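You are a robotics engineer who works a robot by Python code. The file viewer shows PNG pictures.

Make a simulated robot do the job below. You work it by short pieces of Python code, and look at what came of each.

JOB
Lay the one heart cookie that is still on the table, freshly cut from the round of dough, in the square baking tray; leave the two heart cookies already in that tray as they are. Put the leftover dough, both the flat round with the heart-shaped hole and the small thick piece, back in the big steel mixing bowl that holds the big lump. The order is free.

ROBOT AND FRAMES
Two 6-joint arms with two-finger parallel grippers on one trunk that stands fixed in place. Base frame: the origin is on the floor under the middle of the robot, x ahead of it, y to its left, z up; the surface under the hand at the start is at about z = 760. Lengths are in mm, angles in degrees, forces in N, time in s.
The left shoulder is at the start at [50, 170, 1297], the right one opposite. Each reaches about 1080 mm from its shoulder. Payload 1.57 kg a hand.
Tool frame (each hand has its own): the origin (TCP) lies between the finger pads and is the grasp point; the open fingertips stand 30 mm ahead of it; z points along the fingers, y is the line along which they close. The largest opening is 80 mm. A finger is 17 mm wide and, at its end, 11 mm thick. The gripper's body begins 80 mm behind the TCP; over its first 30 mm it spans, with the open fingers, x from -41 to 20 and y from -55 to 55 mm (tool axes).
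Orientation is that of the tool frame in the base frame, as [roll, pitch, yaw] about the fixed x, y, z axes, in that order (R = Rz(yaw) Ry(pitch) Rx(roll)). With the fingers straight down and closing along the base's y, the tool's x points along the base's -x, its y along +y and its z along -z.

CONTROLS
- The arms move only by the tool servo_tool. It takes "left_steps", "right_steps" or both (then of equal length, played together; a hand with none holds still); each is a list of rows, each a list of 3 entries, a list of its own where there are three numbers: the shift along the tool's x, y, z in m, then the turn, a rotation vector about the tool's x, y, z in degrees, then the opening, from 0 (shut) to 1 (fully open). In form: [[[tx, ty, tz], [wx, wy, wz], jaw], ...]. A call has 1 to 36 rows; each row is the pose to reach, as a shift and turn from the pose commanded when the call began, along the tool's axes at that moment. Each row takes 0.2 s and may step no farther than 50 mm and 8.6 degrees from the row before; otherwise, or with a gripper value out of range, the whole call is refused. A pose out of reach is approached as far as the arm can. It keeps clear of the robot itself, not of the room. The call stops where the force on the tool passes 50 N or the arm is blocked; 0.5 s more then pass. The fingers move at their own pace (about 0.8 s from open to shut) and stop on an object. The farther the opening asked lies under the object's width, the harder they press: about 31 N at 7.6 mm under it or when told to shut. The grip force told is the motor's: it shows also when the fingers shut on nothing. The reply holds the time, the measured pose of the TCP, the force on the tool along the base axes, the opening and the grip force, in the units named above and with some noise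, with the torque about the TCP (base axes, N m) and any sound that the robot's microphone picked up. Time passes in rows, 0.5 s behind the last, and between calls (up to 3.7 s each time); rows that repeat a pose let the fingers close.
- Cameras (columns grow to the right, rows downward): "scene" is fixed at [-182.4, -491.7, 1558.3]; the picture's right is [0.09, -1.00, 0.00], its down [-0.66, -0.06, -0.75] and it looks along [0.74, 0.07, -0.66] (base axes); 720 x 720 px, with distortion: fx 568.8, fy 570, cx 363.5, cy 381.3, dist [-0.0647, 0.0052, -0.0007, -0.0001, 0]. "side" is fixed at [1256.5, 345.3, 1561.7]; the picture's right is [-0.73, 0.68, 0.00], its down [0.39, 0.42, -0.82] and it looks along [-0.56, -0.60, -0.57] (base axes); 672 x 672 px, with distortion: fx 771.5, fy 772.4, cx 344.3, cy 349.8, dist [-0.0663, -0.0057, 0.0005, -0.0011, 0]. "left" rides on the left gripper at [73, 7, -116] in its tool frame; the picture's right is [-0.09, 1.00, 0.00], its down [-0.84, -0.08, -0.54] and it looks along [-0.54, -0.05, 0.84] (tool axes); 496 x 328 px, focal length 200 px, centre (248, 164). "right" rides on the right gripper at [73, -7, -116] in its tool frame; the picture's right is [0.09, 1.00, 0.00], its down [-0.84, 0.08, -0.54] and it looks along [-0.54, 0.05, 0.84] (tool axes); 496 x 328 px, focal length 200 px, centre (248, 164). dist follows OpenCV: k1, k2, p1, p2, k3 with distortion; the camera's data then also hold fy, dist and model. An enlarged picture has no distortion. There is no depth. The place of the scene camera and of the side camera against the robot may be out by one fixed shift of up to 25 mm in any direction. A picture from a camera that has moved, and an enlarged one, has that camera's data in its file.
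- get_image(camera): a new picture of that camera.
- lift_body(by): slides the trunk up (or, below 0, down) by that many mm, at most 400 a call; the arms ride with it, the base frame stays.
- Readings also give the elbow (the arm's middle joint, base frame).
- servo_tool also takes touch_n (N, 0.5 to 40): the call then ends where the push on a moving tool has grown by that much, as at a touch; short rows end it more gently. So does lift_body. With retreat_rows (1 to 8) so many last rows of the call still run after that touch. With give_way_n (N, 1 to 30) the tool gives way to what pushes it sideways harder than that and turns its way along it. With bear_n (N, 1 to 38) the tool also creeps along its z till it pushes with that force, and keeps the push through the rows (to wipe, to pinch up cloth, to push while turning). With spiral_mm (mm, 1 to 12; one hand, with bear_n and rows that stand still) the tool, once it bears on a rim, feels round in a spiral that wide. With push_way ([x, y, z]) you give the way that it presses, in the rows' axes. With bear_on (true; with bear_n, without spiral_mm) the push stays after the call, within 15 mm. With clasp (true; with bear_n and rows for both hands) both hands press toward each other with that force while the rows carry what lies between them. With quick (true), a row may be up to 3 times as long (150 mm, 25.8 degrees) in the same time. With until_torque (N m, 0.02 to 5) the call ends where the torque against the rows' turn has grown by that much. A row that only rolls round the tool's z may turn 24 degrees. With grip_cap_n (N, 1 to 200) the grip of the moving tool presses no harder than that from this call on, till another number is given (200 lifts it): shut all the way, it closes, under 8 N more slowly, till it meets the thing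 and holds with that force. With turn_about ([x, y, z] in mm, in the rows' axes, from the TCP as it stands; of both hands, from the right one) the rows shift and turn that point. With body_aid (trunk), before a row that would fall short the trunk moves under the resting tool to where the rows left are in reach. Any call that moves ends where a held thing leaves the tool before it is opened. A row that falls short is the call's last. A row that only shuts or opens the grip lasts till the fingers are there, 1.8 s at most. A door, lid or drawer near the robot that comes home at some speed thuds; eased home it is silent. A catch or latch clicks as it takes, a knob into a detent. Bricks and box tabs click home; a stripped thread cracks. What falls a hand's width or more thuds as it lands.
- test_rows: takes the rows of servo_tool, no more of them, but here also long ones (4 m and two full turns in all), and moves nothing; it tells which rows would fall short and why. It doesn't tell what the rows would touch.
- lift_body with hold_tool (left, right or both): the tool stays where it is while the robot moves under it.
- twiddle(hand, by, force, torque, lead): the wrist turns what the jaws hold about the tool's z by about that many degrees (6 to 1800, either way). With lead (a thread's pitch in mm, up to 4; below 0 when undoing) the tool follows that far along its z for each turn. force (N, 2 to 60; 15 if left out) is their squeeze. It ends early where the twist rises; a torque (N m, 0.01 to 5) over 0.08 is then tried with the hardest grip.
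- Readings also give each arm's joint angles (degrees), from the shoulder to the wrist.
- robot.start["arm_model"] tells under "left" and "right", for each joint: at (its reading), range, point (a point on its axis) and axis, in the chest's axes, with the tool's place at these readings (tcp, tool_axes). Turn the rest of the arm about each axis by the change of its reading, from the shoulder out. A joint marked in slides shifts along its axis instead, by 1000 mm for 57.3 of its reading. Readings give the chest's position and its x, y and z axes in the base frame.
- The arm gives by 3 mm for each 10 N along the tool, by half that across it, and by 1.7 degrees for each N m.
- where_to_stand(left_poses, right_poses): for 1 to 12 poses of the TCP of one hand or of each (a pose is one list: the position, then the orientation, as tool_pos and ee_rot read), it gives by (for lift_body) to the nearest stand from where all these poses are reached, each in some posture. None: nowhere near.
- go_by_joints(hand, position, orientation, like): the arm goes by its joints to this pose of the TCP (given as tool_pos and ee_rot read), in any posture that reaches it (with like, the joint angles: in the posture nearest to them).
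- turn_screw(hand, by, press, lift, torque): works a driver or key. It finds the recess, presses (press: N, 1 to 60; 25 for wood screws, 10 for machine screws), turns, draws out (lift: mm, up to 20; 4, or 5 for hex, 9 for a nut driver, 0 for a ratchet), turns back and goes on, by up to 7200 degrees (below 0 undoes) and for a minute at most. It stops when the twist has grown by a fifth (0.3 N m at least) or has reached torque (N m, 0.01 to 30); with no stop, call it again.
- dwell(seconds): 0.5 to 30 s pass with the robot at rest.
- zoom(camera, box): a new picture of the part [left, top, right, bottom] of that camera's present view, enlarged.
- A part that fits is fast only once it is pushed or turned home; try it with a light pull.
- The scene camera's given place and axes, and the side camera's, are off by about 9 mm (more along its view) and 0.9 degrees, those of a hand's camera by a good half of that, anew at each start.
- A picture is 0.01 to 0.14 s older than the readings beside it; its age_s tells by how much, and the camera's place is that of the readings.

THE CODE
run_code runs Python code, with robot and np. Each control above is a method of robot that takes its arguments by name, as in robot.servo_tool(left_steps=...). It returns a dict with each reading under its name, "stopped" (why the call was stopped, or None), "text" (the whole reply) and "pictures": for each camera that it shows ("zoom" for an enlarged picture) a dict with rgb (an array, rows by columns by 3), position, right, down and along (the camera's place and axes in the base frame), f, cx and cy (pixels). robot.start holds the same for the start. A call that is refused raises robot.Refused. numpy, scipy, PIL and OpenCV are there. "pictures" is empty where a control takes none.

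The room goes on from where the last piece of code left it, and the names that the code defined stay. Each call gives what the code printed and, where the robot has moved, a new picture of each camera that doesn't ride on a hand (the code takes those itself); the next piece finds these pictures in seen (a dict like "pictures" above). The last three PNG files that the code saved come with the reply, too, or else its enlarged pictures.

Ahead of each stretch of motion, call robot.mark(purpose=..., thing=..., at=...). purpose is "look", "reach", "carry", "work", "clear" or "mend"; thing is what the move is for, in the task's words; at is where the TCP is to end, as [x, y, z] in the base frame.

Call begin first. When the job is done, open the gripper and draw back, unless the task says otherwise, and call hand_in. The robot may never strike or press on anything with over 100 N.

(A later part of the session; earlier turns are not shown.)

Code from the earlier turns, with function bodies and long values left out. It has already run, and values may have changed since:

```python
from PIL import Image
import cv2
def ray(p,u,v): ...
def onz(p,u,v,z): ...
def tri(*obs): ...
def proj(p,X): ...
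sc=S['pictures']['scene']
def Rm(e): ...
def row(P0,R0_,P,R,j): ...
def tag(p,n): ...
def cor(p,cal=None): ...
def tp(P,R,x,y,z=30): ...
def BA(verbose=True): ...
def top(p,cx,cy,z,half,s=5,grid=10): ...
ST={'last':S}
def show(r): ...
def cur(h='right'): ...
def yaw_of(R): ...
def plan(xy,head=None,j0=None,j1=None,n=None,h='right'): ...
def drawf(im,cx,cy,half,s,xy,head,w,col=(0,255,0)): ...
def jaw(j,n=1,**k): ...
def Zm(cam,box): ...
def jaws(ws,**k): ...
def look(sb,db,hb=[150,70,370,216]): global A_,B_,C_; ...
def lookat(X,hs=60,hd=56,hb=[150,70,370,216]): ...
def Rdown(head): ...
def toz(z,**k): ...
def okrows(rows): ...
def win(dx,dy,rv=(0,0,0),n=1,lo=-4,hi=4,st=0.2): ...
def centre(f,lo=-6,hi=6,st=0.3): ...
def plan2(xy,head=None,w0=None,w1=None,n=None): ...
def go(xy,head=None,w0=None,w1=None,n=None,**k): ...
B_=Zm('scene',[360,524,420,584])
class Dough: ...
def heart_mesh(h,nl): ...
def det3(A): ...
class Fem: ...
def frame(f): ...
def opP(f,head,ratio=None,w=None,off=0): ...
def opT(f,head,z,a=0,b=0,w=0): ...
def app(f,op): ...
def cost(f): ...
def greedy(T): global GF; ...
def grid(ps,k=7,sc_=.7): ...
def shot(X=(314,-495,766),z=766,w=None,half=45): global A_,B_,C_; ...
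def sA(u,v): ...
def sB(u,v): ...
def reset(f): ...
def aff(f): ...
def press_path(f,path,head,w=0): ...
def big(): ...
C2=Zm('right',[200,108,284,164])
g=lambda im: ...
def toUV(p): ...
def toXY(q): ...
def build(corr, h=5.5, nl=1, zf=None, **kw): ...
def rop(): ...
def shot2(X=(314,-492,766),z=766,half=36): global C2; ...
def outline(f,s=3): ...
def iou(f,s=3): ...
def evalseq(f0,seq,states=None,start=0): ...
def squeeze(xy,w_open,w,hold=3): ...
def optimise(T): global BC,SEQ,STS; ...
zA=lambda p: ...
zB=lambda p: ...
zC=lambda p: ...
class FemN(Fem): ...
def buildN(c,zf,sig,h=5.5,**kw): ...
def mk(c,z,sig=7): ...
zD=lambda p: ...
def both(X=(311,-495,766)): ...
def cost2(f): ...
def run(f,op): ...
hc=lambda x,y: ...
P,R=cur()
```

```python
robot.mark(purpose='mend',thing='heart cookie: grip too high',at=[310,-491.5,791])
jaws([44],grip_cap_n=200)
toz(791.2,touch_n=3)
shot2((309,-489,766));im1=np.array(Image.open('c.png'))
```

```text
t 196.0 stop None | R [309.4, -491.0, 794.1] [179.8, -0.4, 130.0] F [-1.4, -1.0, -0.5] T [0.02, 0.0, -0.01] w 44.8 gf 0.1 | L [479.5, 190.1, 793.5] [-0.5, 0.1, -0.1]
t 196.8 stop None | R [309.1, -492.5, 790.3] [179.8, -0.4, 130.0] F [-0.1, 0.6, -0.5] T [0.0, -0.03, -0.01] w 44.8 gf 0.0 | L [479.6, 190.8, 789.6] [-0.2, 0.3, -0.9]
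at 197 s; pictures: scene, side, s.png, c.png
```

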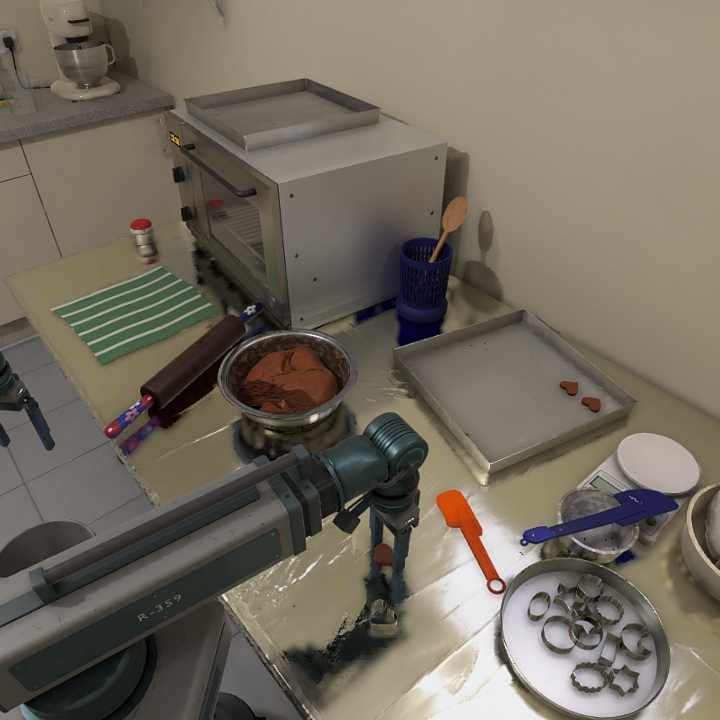

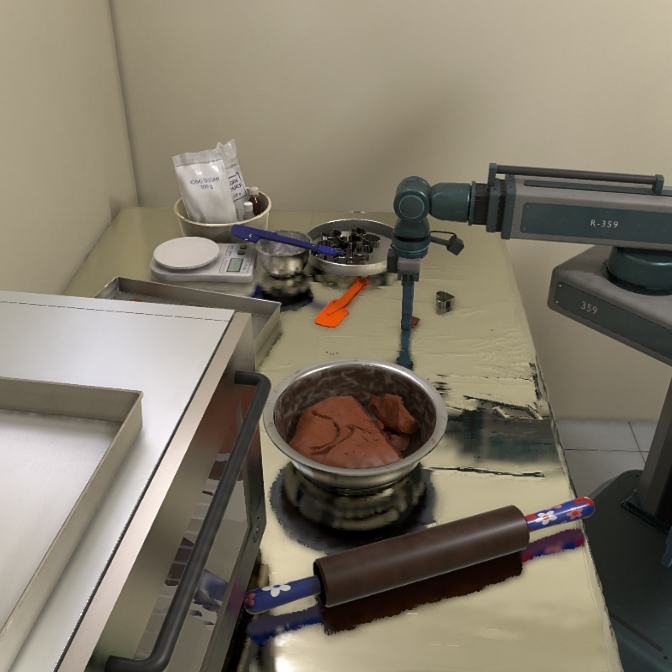

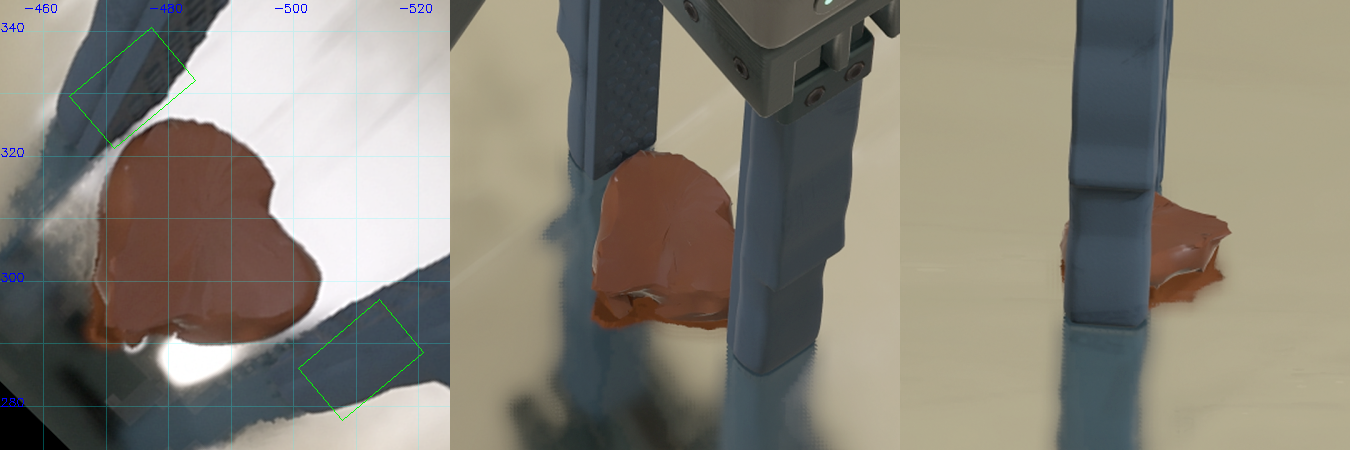

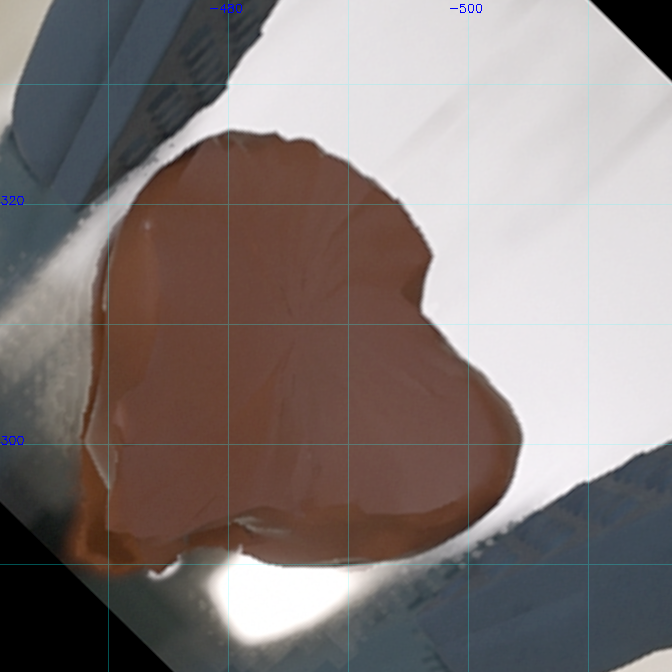

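```python
pics=[]
def ck():
    im=robot.get_image(camera='right')['pictures']['right']['rgb'];pics.append(cv2.resize(im[80:200,180:310],None,fx=2.5,fy=2.5,interpolation=cv2.INTER_CUBIC))
    a=im[90:185,205:280].astype(float);m=(a[...,0]>1.3*a[...,1])&(a[...,0]>35);ys,xs=np.nonzero(m)
    o=np.array([xs.mean(),ys.mean(),ys.max()]) if len(xs) else np.zeros(3);print('cookie px',o,len(xs));return o
robot.mark(purpose='carry',thing='heart cookie, to the square baking tray',at=[618,-695,793])
jaws([37],grip_cap_n=7);k0=ck()
r=toz(840);k1=ck()
if r['stopped'] is None and np.abs(k1-k0).max()<7:
    go([618,-695],None,37,37,14);k2=ck()
    if np.abs(k2-k0).max()<10:
        toz(803);ck()
        toz(793.5,touch_n=3);ck()
Image.fromarray(g(np.hstack(pics))).save('c.png')
P,R=cur();u=proj(cor(sc),P-[0,0,28]);B_=Zm('scene',[int(u[0]-40),int(u[1]-40),int(u[0]+40),int(u[1]+40)]);Image.fromarray(cv2.resize(g(B_['rgb']),(500,500))).save('b.png')
```

```text
t 198.6 stop stopped in row 1 (right hand): the held thing left the tool; the commanded pose is now the measured one | R [310.6, -490.9, 788.4] [-179.9, -0.1, 130.1] F [-1.1, -1.0, 8.9] T [-0.03, -0.07, -0.05] w 36.5 gf 0.0 | L [479.3, 191.1, 789.1] [0.2, 0.1, -0.2]
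cookie px [37.78 46.29 66.  ] 1420
t 199.8 stop None | R [310.9, -490.4, 840.2] [-179.9, -0.2, 130.1] F [-0.1, -0.2, -1.0] T [-0.03, 0.02, 0.0] w 36.4 gf 0.1 | L [479.1, 191.0, 841.1] [0.2, 0.1, 0.0]
cookie px [38.09 43.69 60.  ] 905
band (-2.7, 3.0) (-2.4, 1.5)
t 203.1 stop None | R [616.1, -696.2, 840.2] [180.0, -0.2, 130.0] F [0.0, 0.2, 0.3] T [-0.02, 0.02, -0.01] w 36.4 gf 0.1 | L [479.4, 190.8, 841.0] [0.5, 0.1, 0.1]
cookie px [0. 0. 0.] 0
at 203 s; pictures: scene, side, c.png, b.png
```

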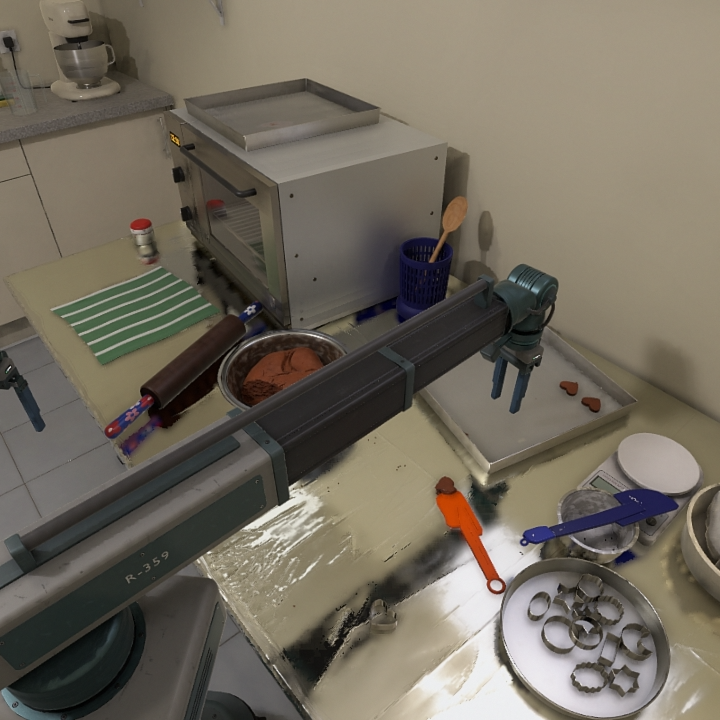

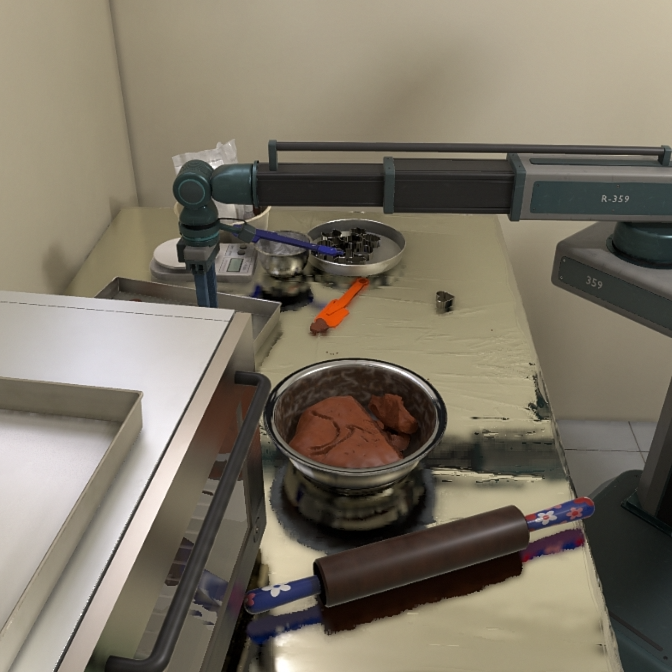

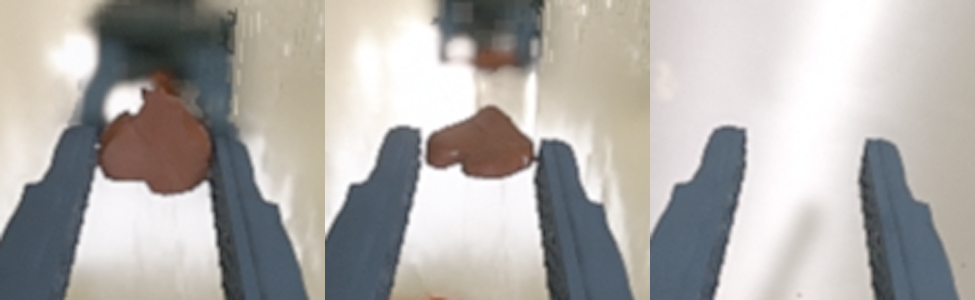

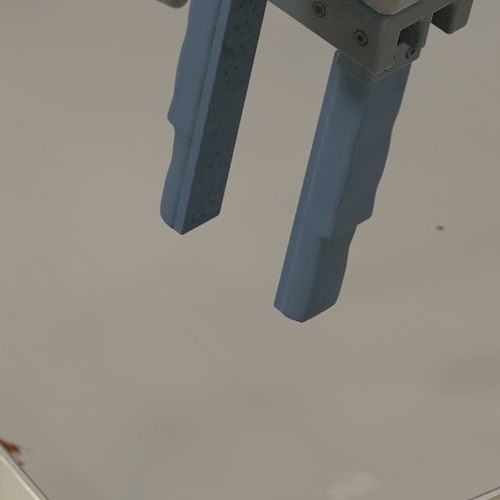

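```python
B_=Zm('scene',[416,460,476,520]);A_=Zm('side',[294,300,346,352])
X=onz(cor(sc),446,486,767);print(X)
Image.fromarray(g(np.hstack([cv2.resize(B_['rgb'],(500,500),interpolation=cv2.INTER_AREA),cv2.resize(A_['rgb'],(500,500),interpolation=cv2.INTER_AREA)]))).save('a.png')
Image.fromarray(g(np.hstack([top(p,round(X[0]),round(X[1]),767,35,7) for p in (B_,A_)]))).save('b.png')
```

```text
[ 447.57 -585.04  767.  ]
at 203 s; pictures: a.png, b.png
```

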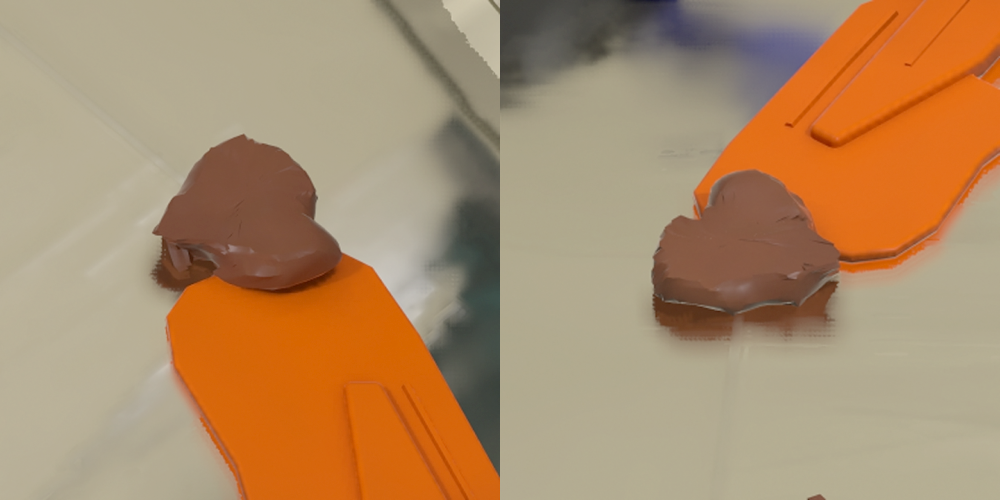

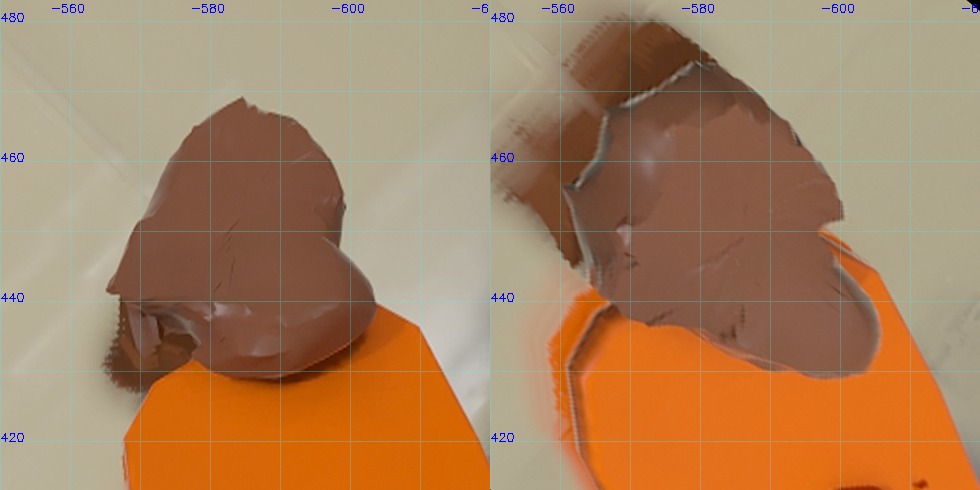

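```python
print('blade corner',tri((cor(B_),375*1.44,267*1.44),(cor(A_),(711-500)*1.344,161*1.344)),tri((cor(B_),167*1.44,320*1.44),(cor(A_),(898-500)*1.344,254*1.344)))
robot.mark(purpose='mend',thing='heart cookie, fallen on the end of the spatula',at=[448.5,-586.5,795])
go([448.5,-586.5],-7,37,50,grip_cap_n=200)
toz(808)
shot2((448,-586,767),z=767)
```

```text
blade corner (array([ 435.6, -610.1,  768.2]), [0.0, 0.0]) (array([ 423.8, -568.1,  761.4]), [0.2, 0.2])
band (-2.4, 3.3) (-1.2, 3.6)
t 204.8 stop None | R [526.8, -638.5, 840.3] [180.0, -0.4, 105.3] F [-0.1, 0.1, -0.5] T [-0.01, 0.01, 0.0] w 45.5 gf 0.1 | L [479.4, 190.8, 841.0] [0.3, 0.4, -0.4]
["right hand out of reach, approached as far as the arm can: row 5 (row 5: the arm can't take that pose from this posture; short by 11.0 mm and 3.0 degrees)"]
band (-2.1, 3.6) (0.3, 5.1)
t 206.3 stop None | R [450.0, -585.6, 840.9] [-179.8, 0.2, 83.1] F [0.6, 0.0, 0.3] T [-0.02, 0.04, -0.02] w 49.8 gf 0.0 | L [479.3, 190.9, 841.0] [0.8, 0.4, 0.0]
t 207.3 stop None | R [450.7, -585.8, 807.8] [-179.8, 0.2, 83.2] F [0.0, 0.2, -0.1] T [0.04, 0.04, 0.04] w 49.8 gf 0.0 | L [479.3, 190.3, 808.2] [-0.1, -0.3, 0.6]
at 207 s; pictures: scene, side, s.png, c.png
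```

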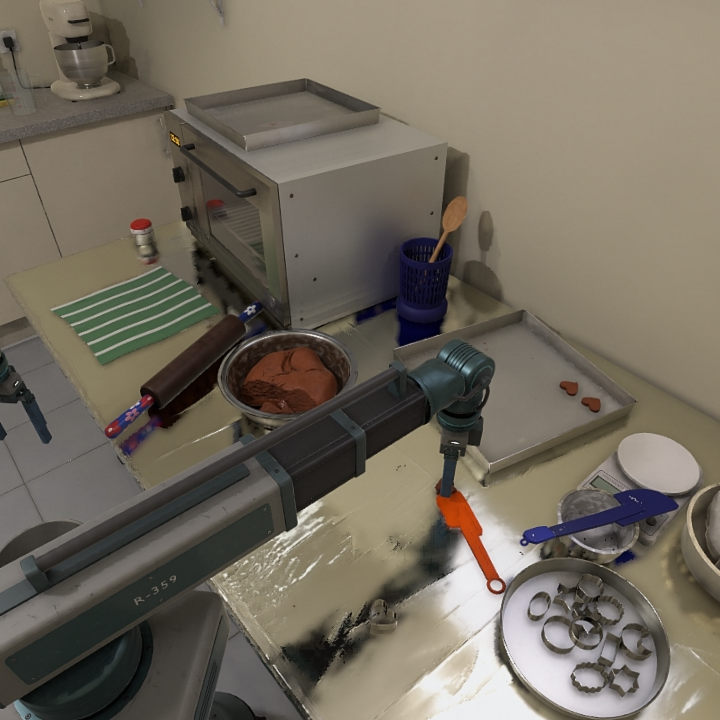

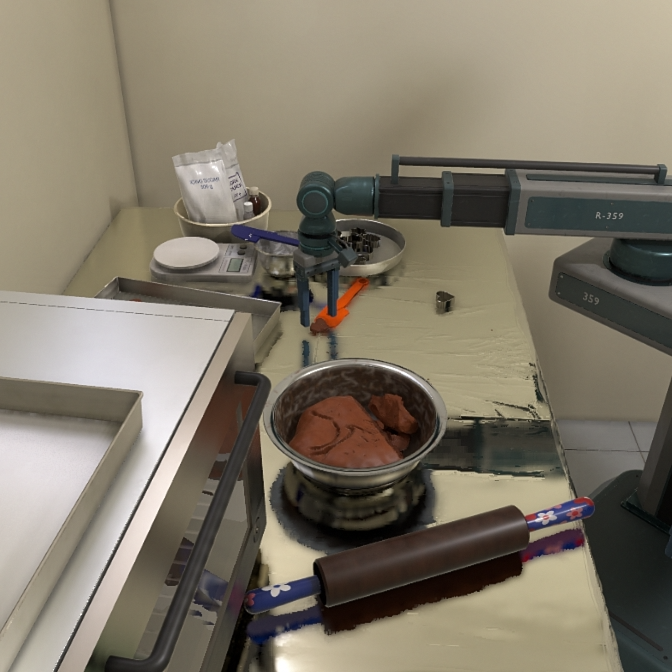

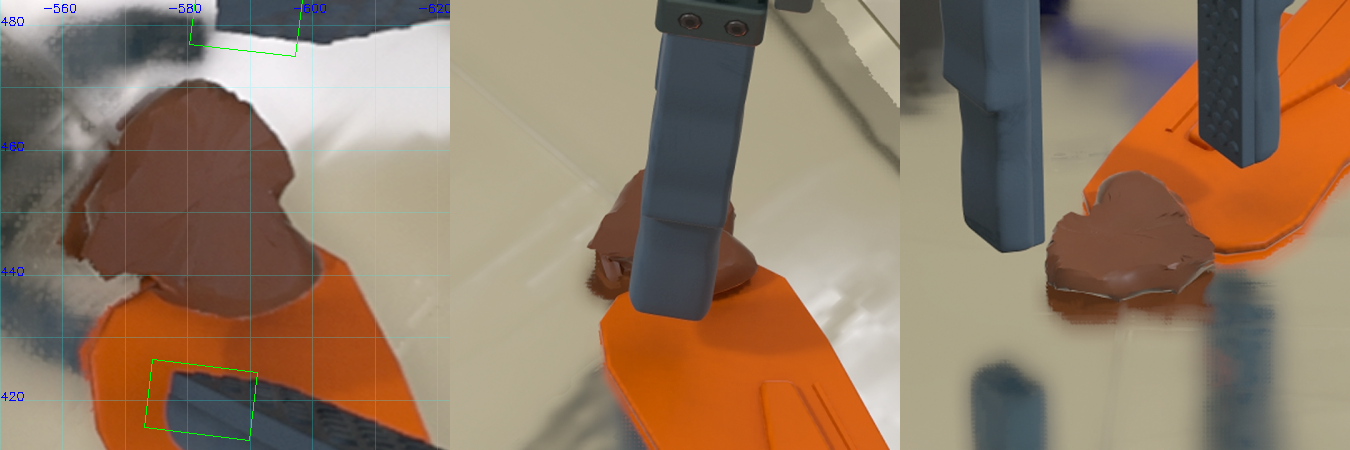

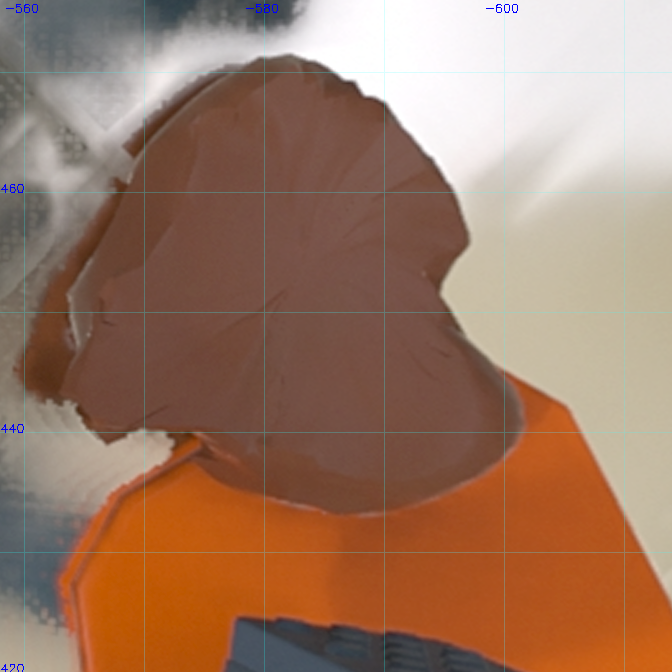

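```python
robot.mark(purpose='mend',thing='heart cookie: slide it off the spatula',at=[466,-566,792])
go([462,-612],0,2,2,5)
r=toz(792.3,touch_n=3)
print(r['stopped'])
if cur()[0][2]<794.2:
    P,R=cur()
    go([P[0]+4,-566],0,2,2,8,touch_n=10)
    toz(806)
    go([457,-542],0,52,52,4)
shot2((456,-545,767),z=766)
```

```text
band (-2.7, 3.0) (-2.7, 2.1)
t 208.8 stop None | R [462.8, -613.5, 807.8] [179.9, -0.3, 89.9] F [0.1, 0.7, 0.1] T [-0.02, -0.01, -0.01] w 0.9 gf 0.0 | L [479.3, 190.3, 807.7] [-0.1, 0.6, -0.6]
t 210.2 stop None | R [461.4, -612.7, 793.9] [179.9, -0.3, 89.9] F [0.8, 0.6, -0.4] T [-0.01, -0.05, -0.01] w 0.9 gf 0.0 | L [480.4, 190.9, 793.8] [0.1, -0.5, -0.5]
None
band (-2.7, 3.0) (-2.4, 2.1)
t 212.6 stop None | R [465.0, -566.3, 793.2] [179.9, -0.3, 89.9] F [0.0, -0.7, 0.2] T [0.0, -0.01, -0.04] w 0.9 gf 0.1 | L [480.4, 190.9, 793.3] [0.1, 0.1, 0.8]
t 213.5 stop None | R [466.5, -566.6, 805.1] [179.9, -0.3, 89.9] F [-0.6, -0.5, 0.5] T [0.01, -0.01, 0.04] w 0.9 gf 0.1 | L [480.7, 190.0, 806.4] [-0.1, -0.6, 1.1]
band (-2.7, 3.0) (-2.4, 2.4)
t 214.7 stop None | R [456.3, -540.9, 805.2] [180.0, -0.4, 89.9] F [-0.4, 0.2, 0.2] T [-0.04, -0.01, 0.0] w 52.1 gf 0.1 | L [480.3, 189.5, 806.4] [0.0, 0.6, 1.1]
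at 215 s; pictures: scene, side, s.png, c.png
```

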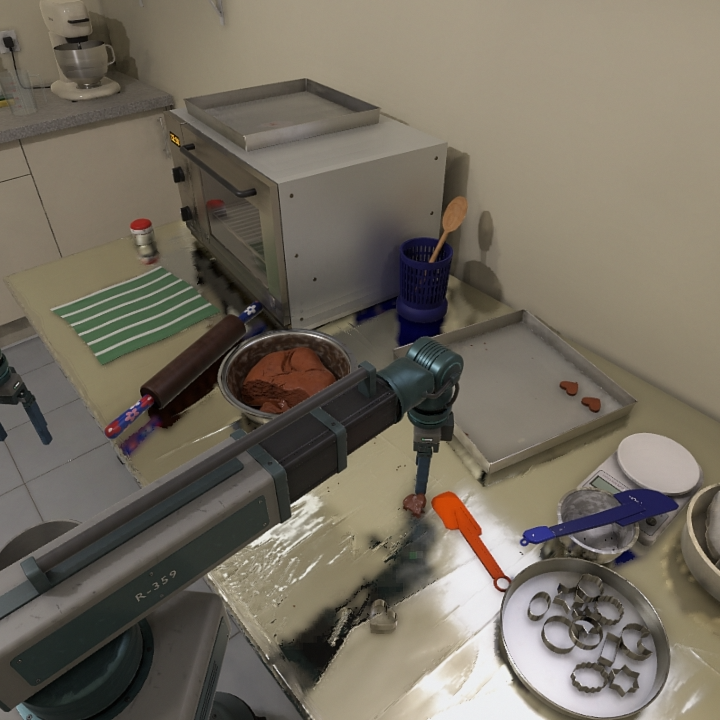

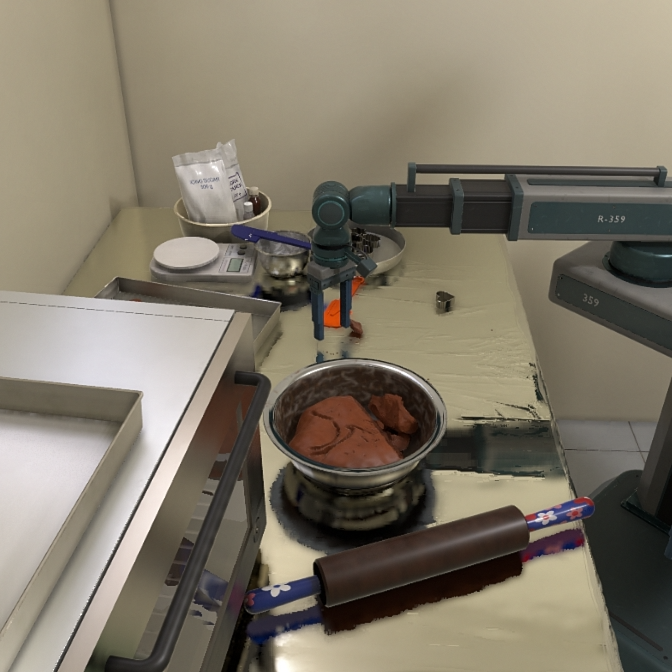

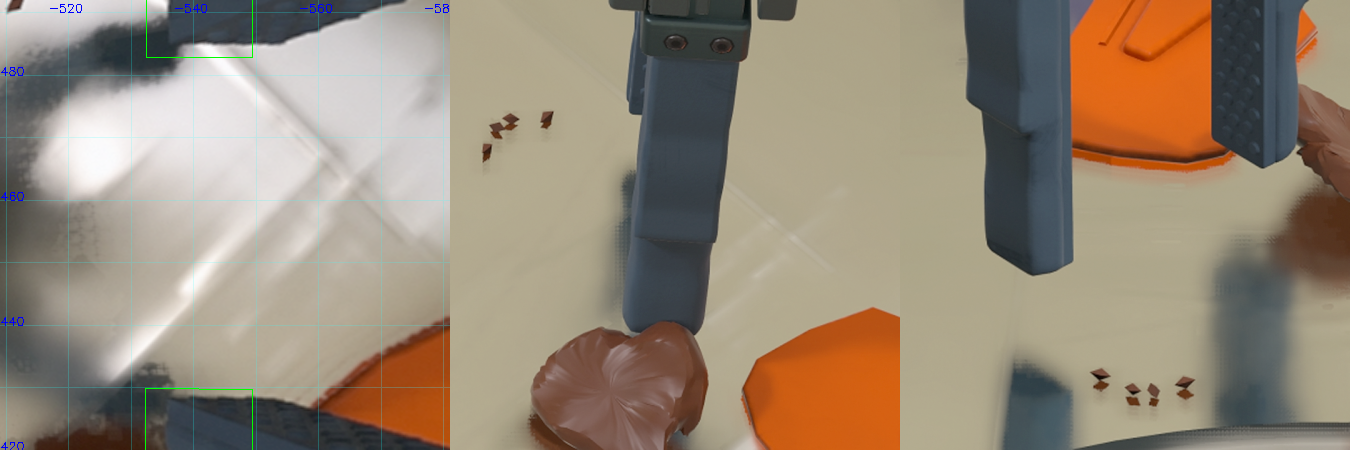

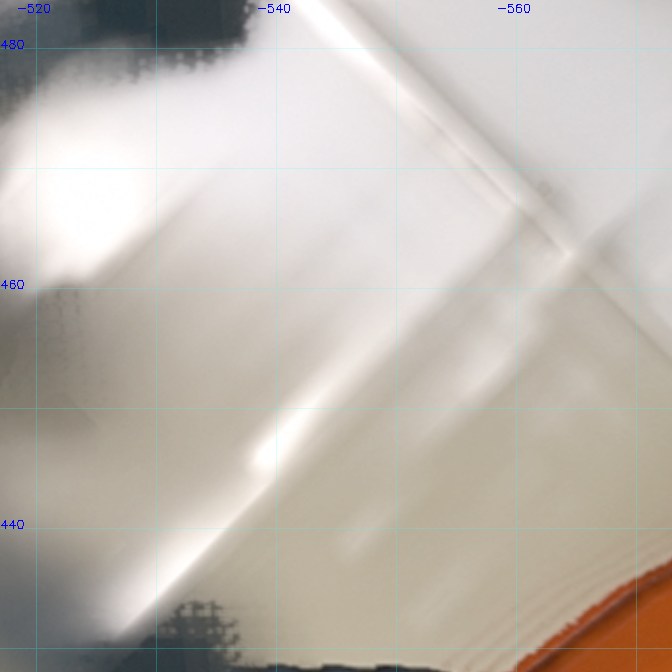

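```python
shot((410,-537,768),z=768)
Image.fromarray(g(np.hstack([B_['rgb'][150:570,150:570],A_['rgb'][126:546,126:546],cv2.resize(C_['rgb'],(635,420),interpolation=cv2.INTER_CUBIC)]))).save('c.png')
```

```text
at 215 s; pictures: s.png, c.png
```

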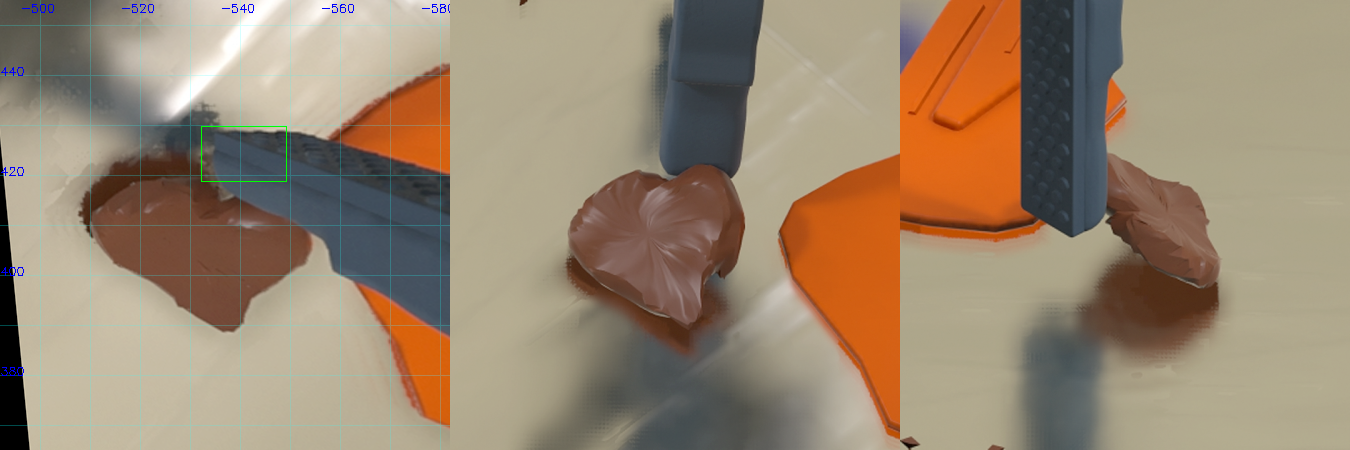

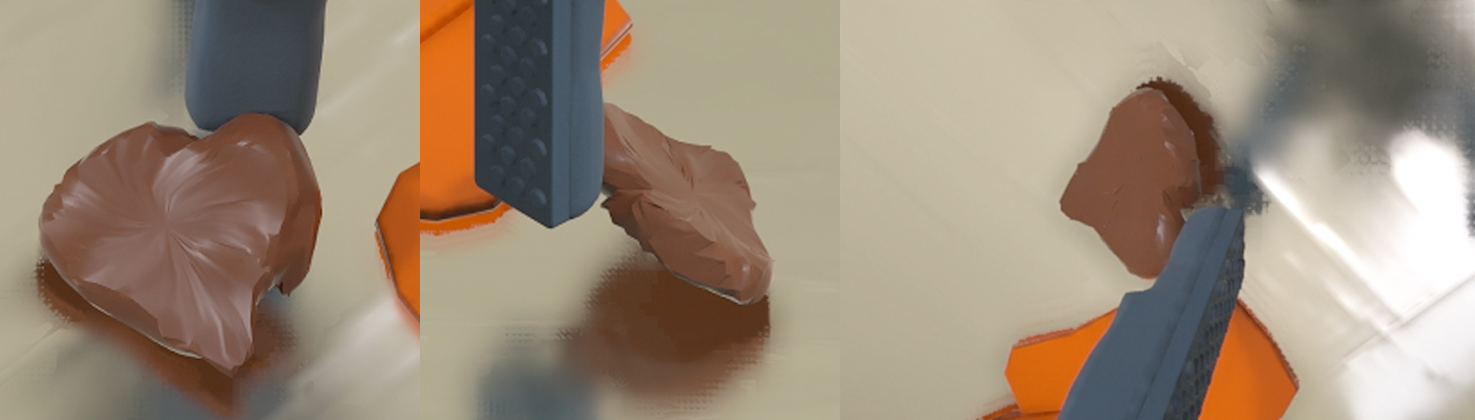

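```python
robot.mark(purpose='mend',thing='heart cookie: let it sink flat',at=[476,-545,805])
go([476,-545],0,52,52,7)
shot2((411,-535,766),z=766)
```

```text
band (-2.4, 3.3) (-2.7, 2.1)
t 216.4 stop None | R [475.6, -544.6, 804.9] [180.0, -0.4, 89.9] F [0.3, 1.1, 0.5] T [-0.01, 0.02, -0.06] w 52.1 gf 0.0 | L [480.4, 189.6, 806.4] [-0.4, -0.3, 0.0]
at 216 s; pictures: scene, side, s.png, c.png
```

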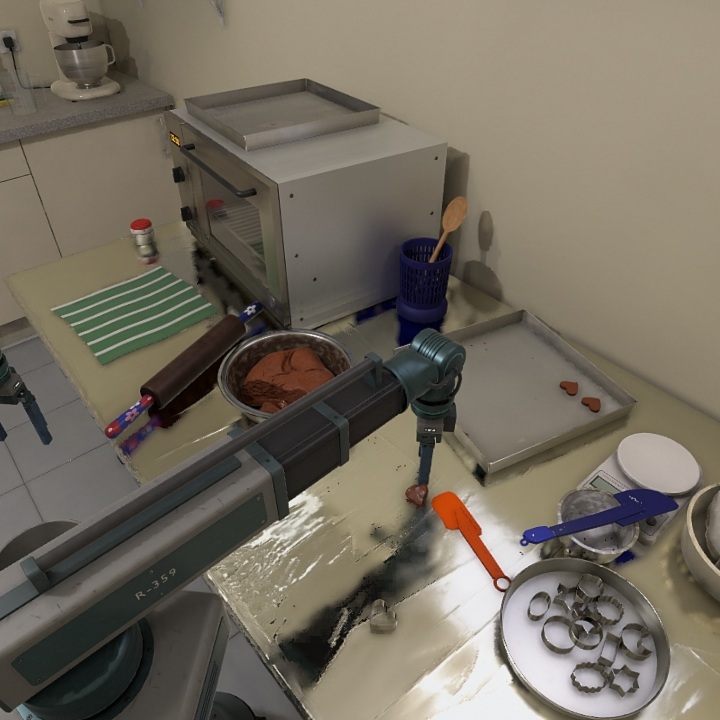

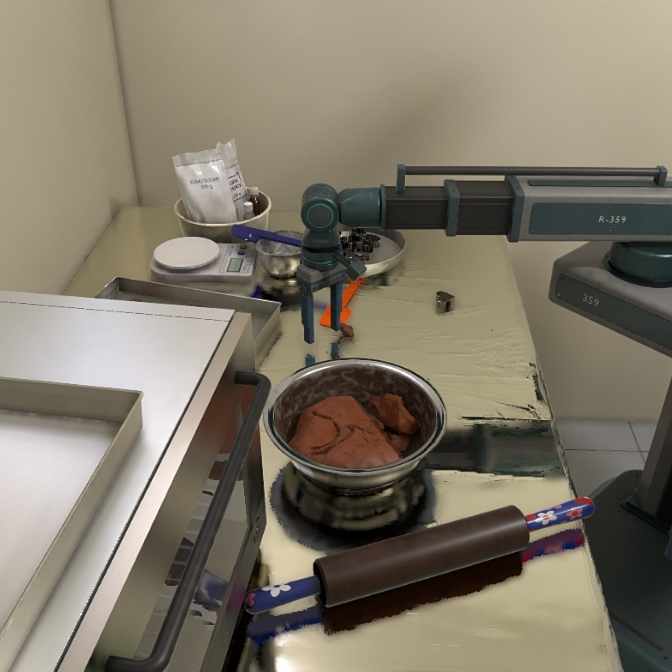

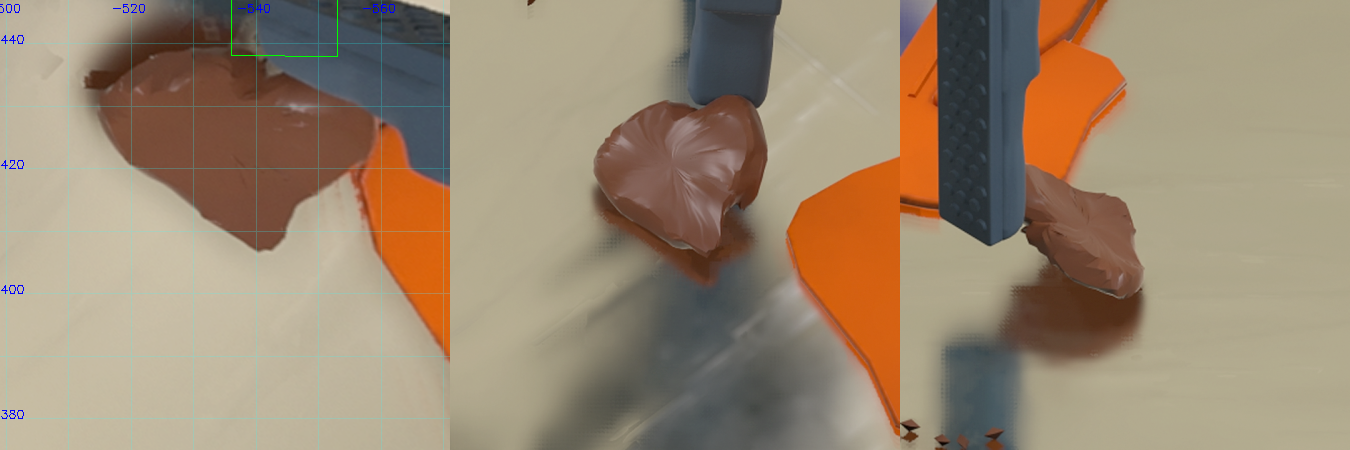

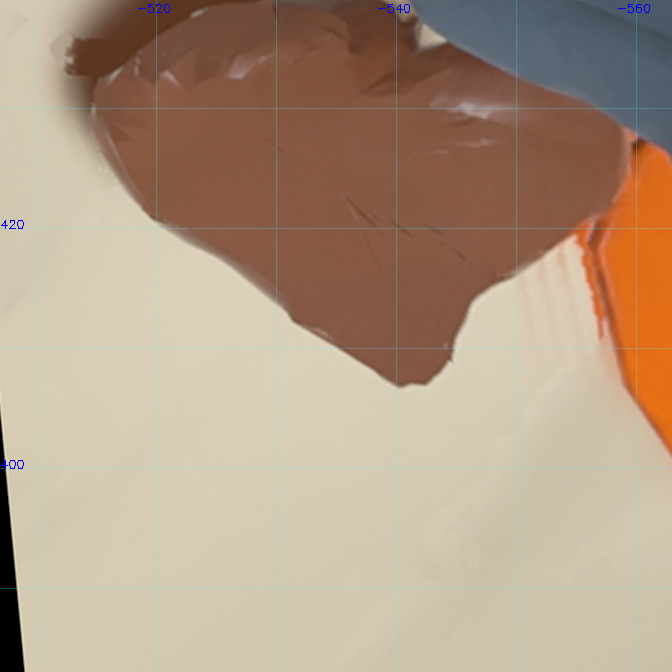

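```python
robot.mark(purpose='mend',thing='heart cookie clinging to the finger: lay it flat',at=[476,-545,792])
toz(792.3,touch_n=3)
shot2((426,-536,766),z=766)
```

```text
t 217.8 stop None | R [475.9, -545.6, 793.2] [180.0, -0.4, 89.9] F [-0.6, 0.1, -0.9] T [0.0, -0.02, -0.03] w 52.1 gf 0.1 | L [481.0, 191.9, 793.5] [0.1, 0.0, -0.6]
at 218 s; pictures: scene, side, s.png, c.png
```

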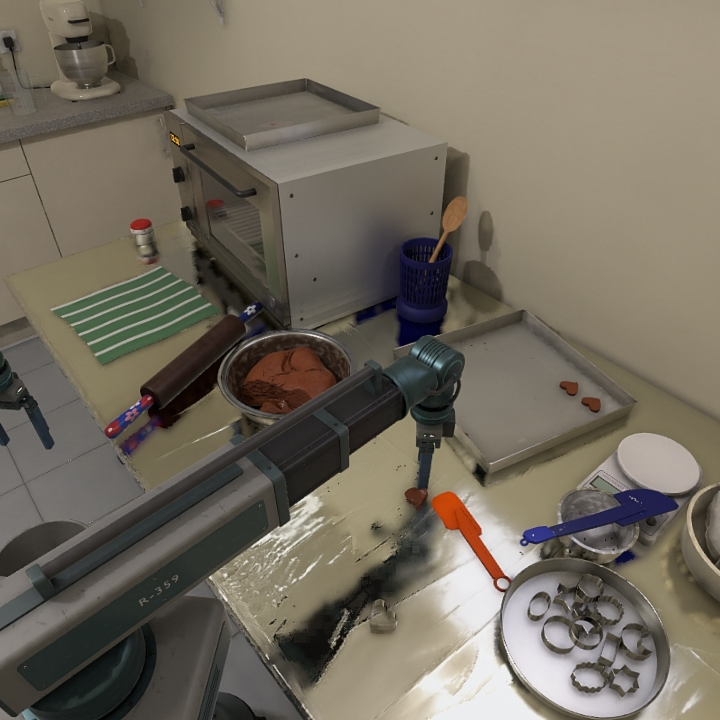

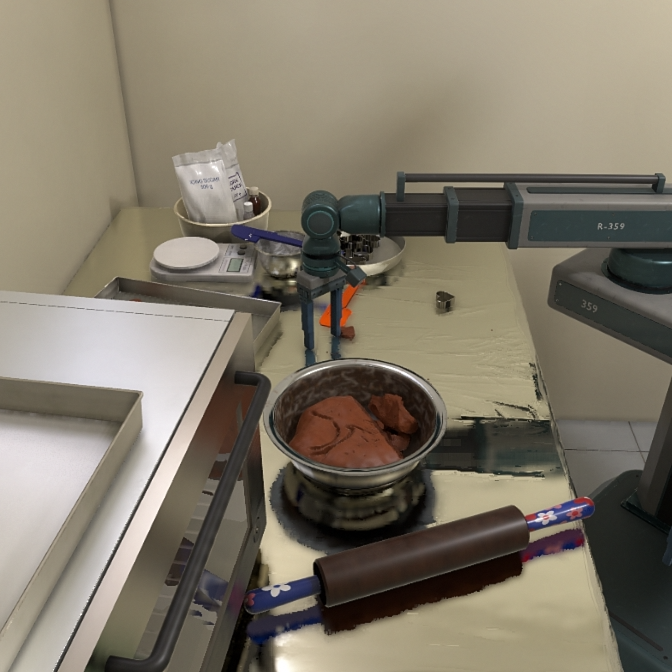

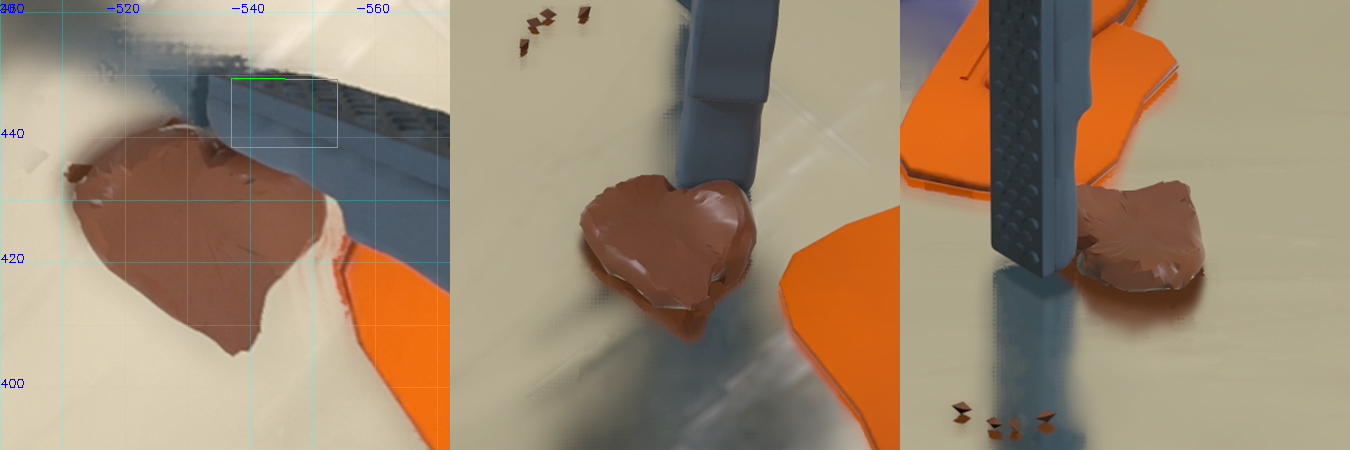

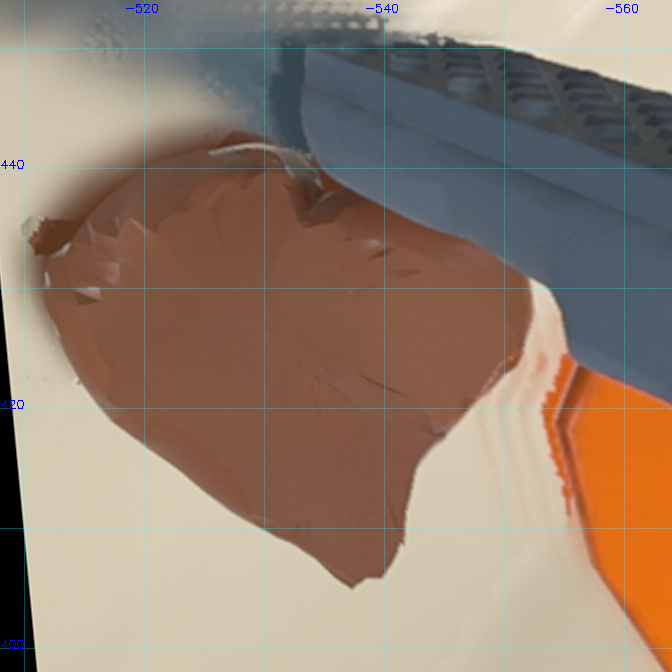

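```python
robot.mark(purpose='mend',thing='heart cookie clinging to the finger: pull free',at=[498,-545,793])
go([498,-545],0,20,20,1)
u=robot.get_image(camera='scene')['pictures']['scene']['rgb'].astype(float)[440:520,395:450]
m=(u[...,0]>1.35*u[...,1])&(u[...,0]<150)&(u[...,2]>.2*u[...,0]);ys,xs=np.nonzero(m);X=onz(cor(sc),395+np.median(xs),440+np.median(ys),765);print(X)
shot2((round(X[0]),round(X[1]),766),z=766)
```

```text
band (-2.7, 3.0) (-2.1, 2.7)
t 218.6 stop None | R [498.4, -545.0, 792.2] [-179.8, -0.2, 89.8] F [0.1, 0.2, -0.6] T [-0.03, -0.01, -0.02] w 20.0 gf 0.0 | L [481.1, 191.9, 793.6] [0.0, -0.5, -0.7]
[ 421.98 -535.98  765.  ]
at 219 s; pictures: scene, side, s.png, c.png
```

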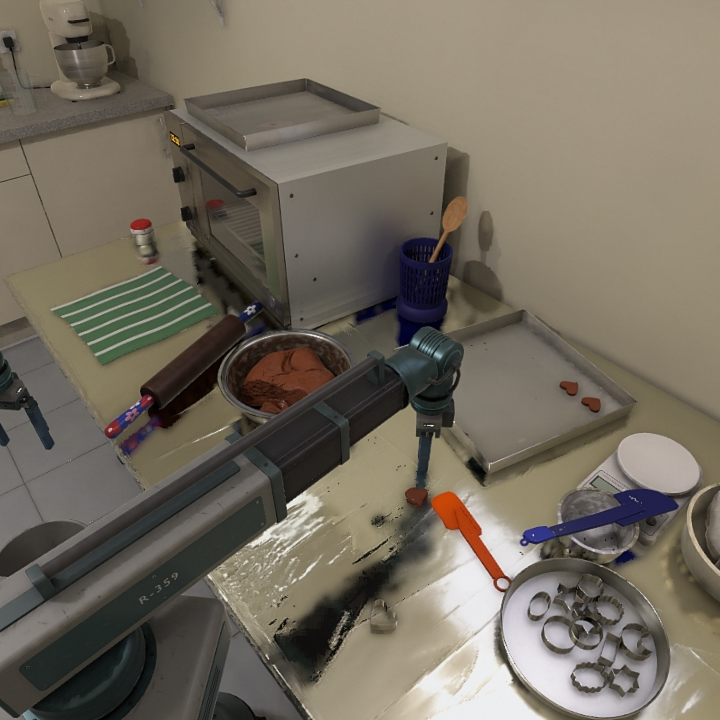

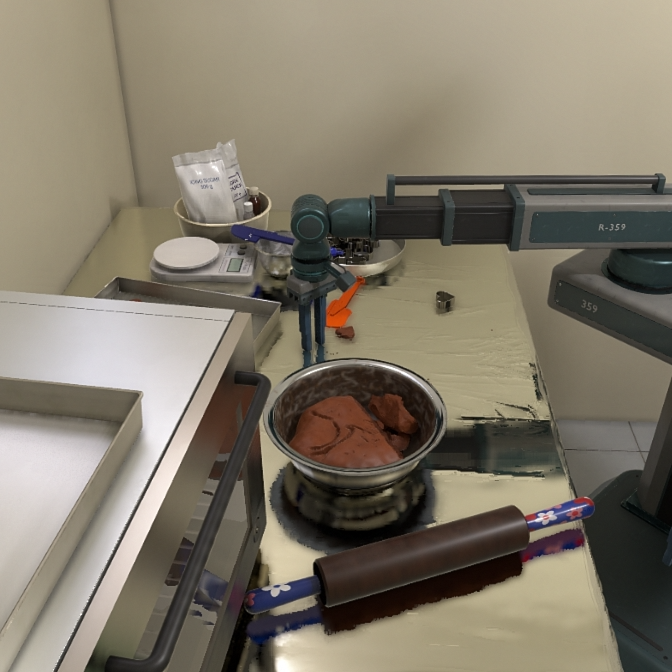

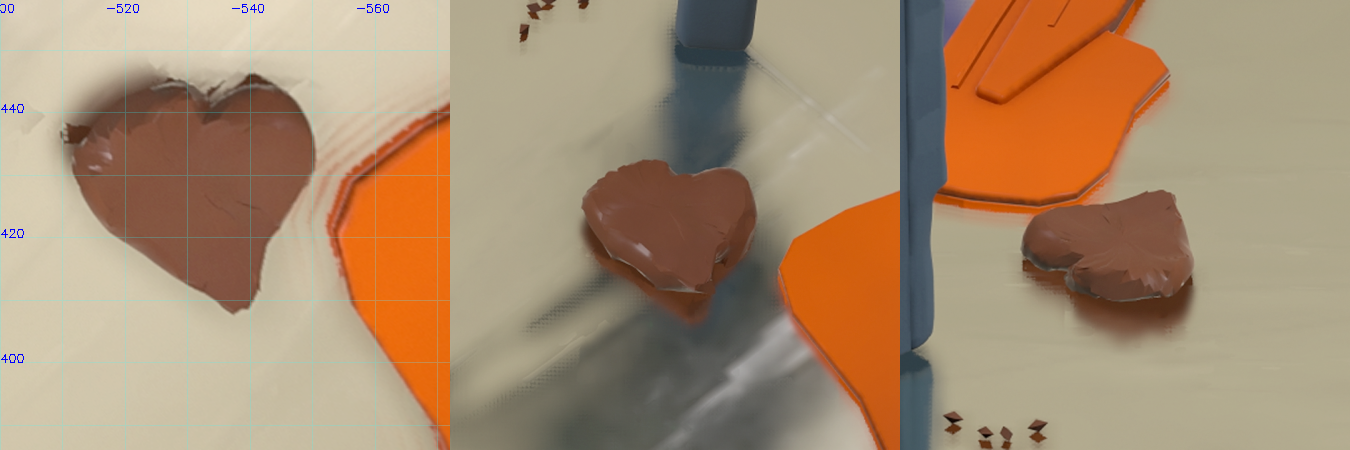

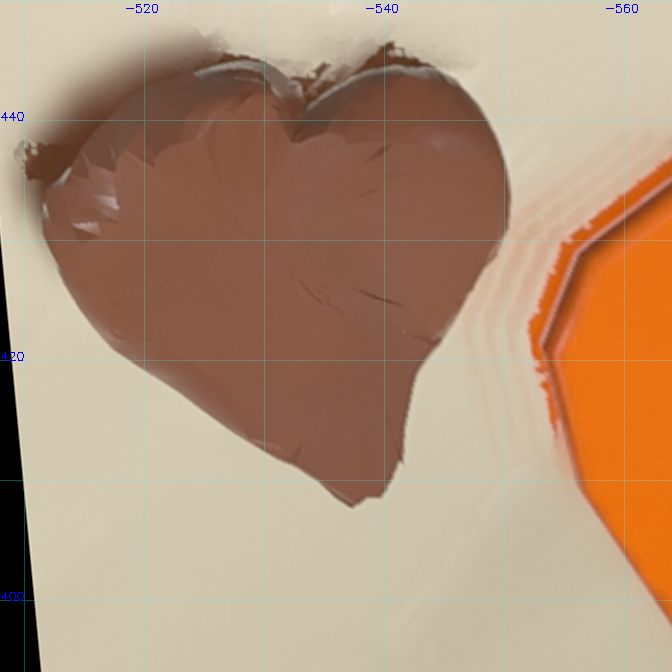

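```python
print('tip',tri(hc(408,-537.5),sB(695,290),sA(1160,191)),'notch',tri(hc(438.3,-532.7),sB(672,178),sA(1078,258)),'centre',tri(sB(675,212),sA(1120,243)))
robot.mark(purpose='reach',thing='heart cookie on the table',at=[428,-535.5,791])
toz(812)
go([428,-535.5],-32,20,50,7)
shot2((426,-534,766),z=766)
```

```text
tip (array([ 406.9, -540.5,  765.6]), [2.5, 0.9, 2.7]) notch (array([ 437.4, -534.8,  765.4]), [1.7, 0.7, 1.4]) centre (array([ 426.3, -535.5,  765.9]), [0.6, 0.6])
t 219.4 stop None | R [498.2, -545.9, 813.2] [-179.9, -0.3, 90.3] F [0.7, -0.3, 0.3] T [-0.03, -0.01, -0.01] w 20.0 gf 0.1 | L [480.4, 190.2, 814.7] [-0.7, -0.3, -0.5]
band (-2.7, 3.0) (-1.5, 3.0)
t 221.5 stop None | R [428.6, -535.8, 813.7] [-179.8, -0.2, 57.9] F [0.7, -0.1, -0.6] T [-0.01, 0.02, -0.01] w 50.9 gf 0.1 | L [479.2, 190.1, 812.9] [0.2, 0.2, -0.4]
at 222 s; pictures: scene, side, s.png, c.png
```

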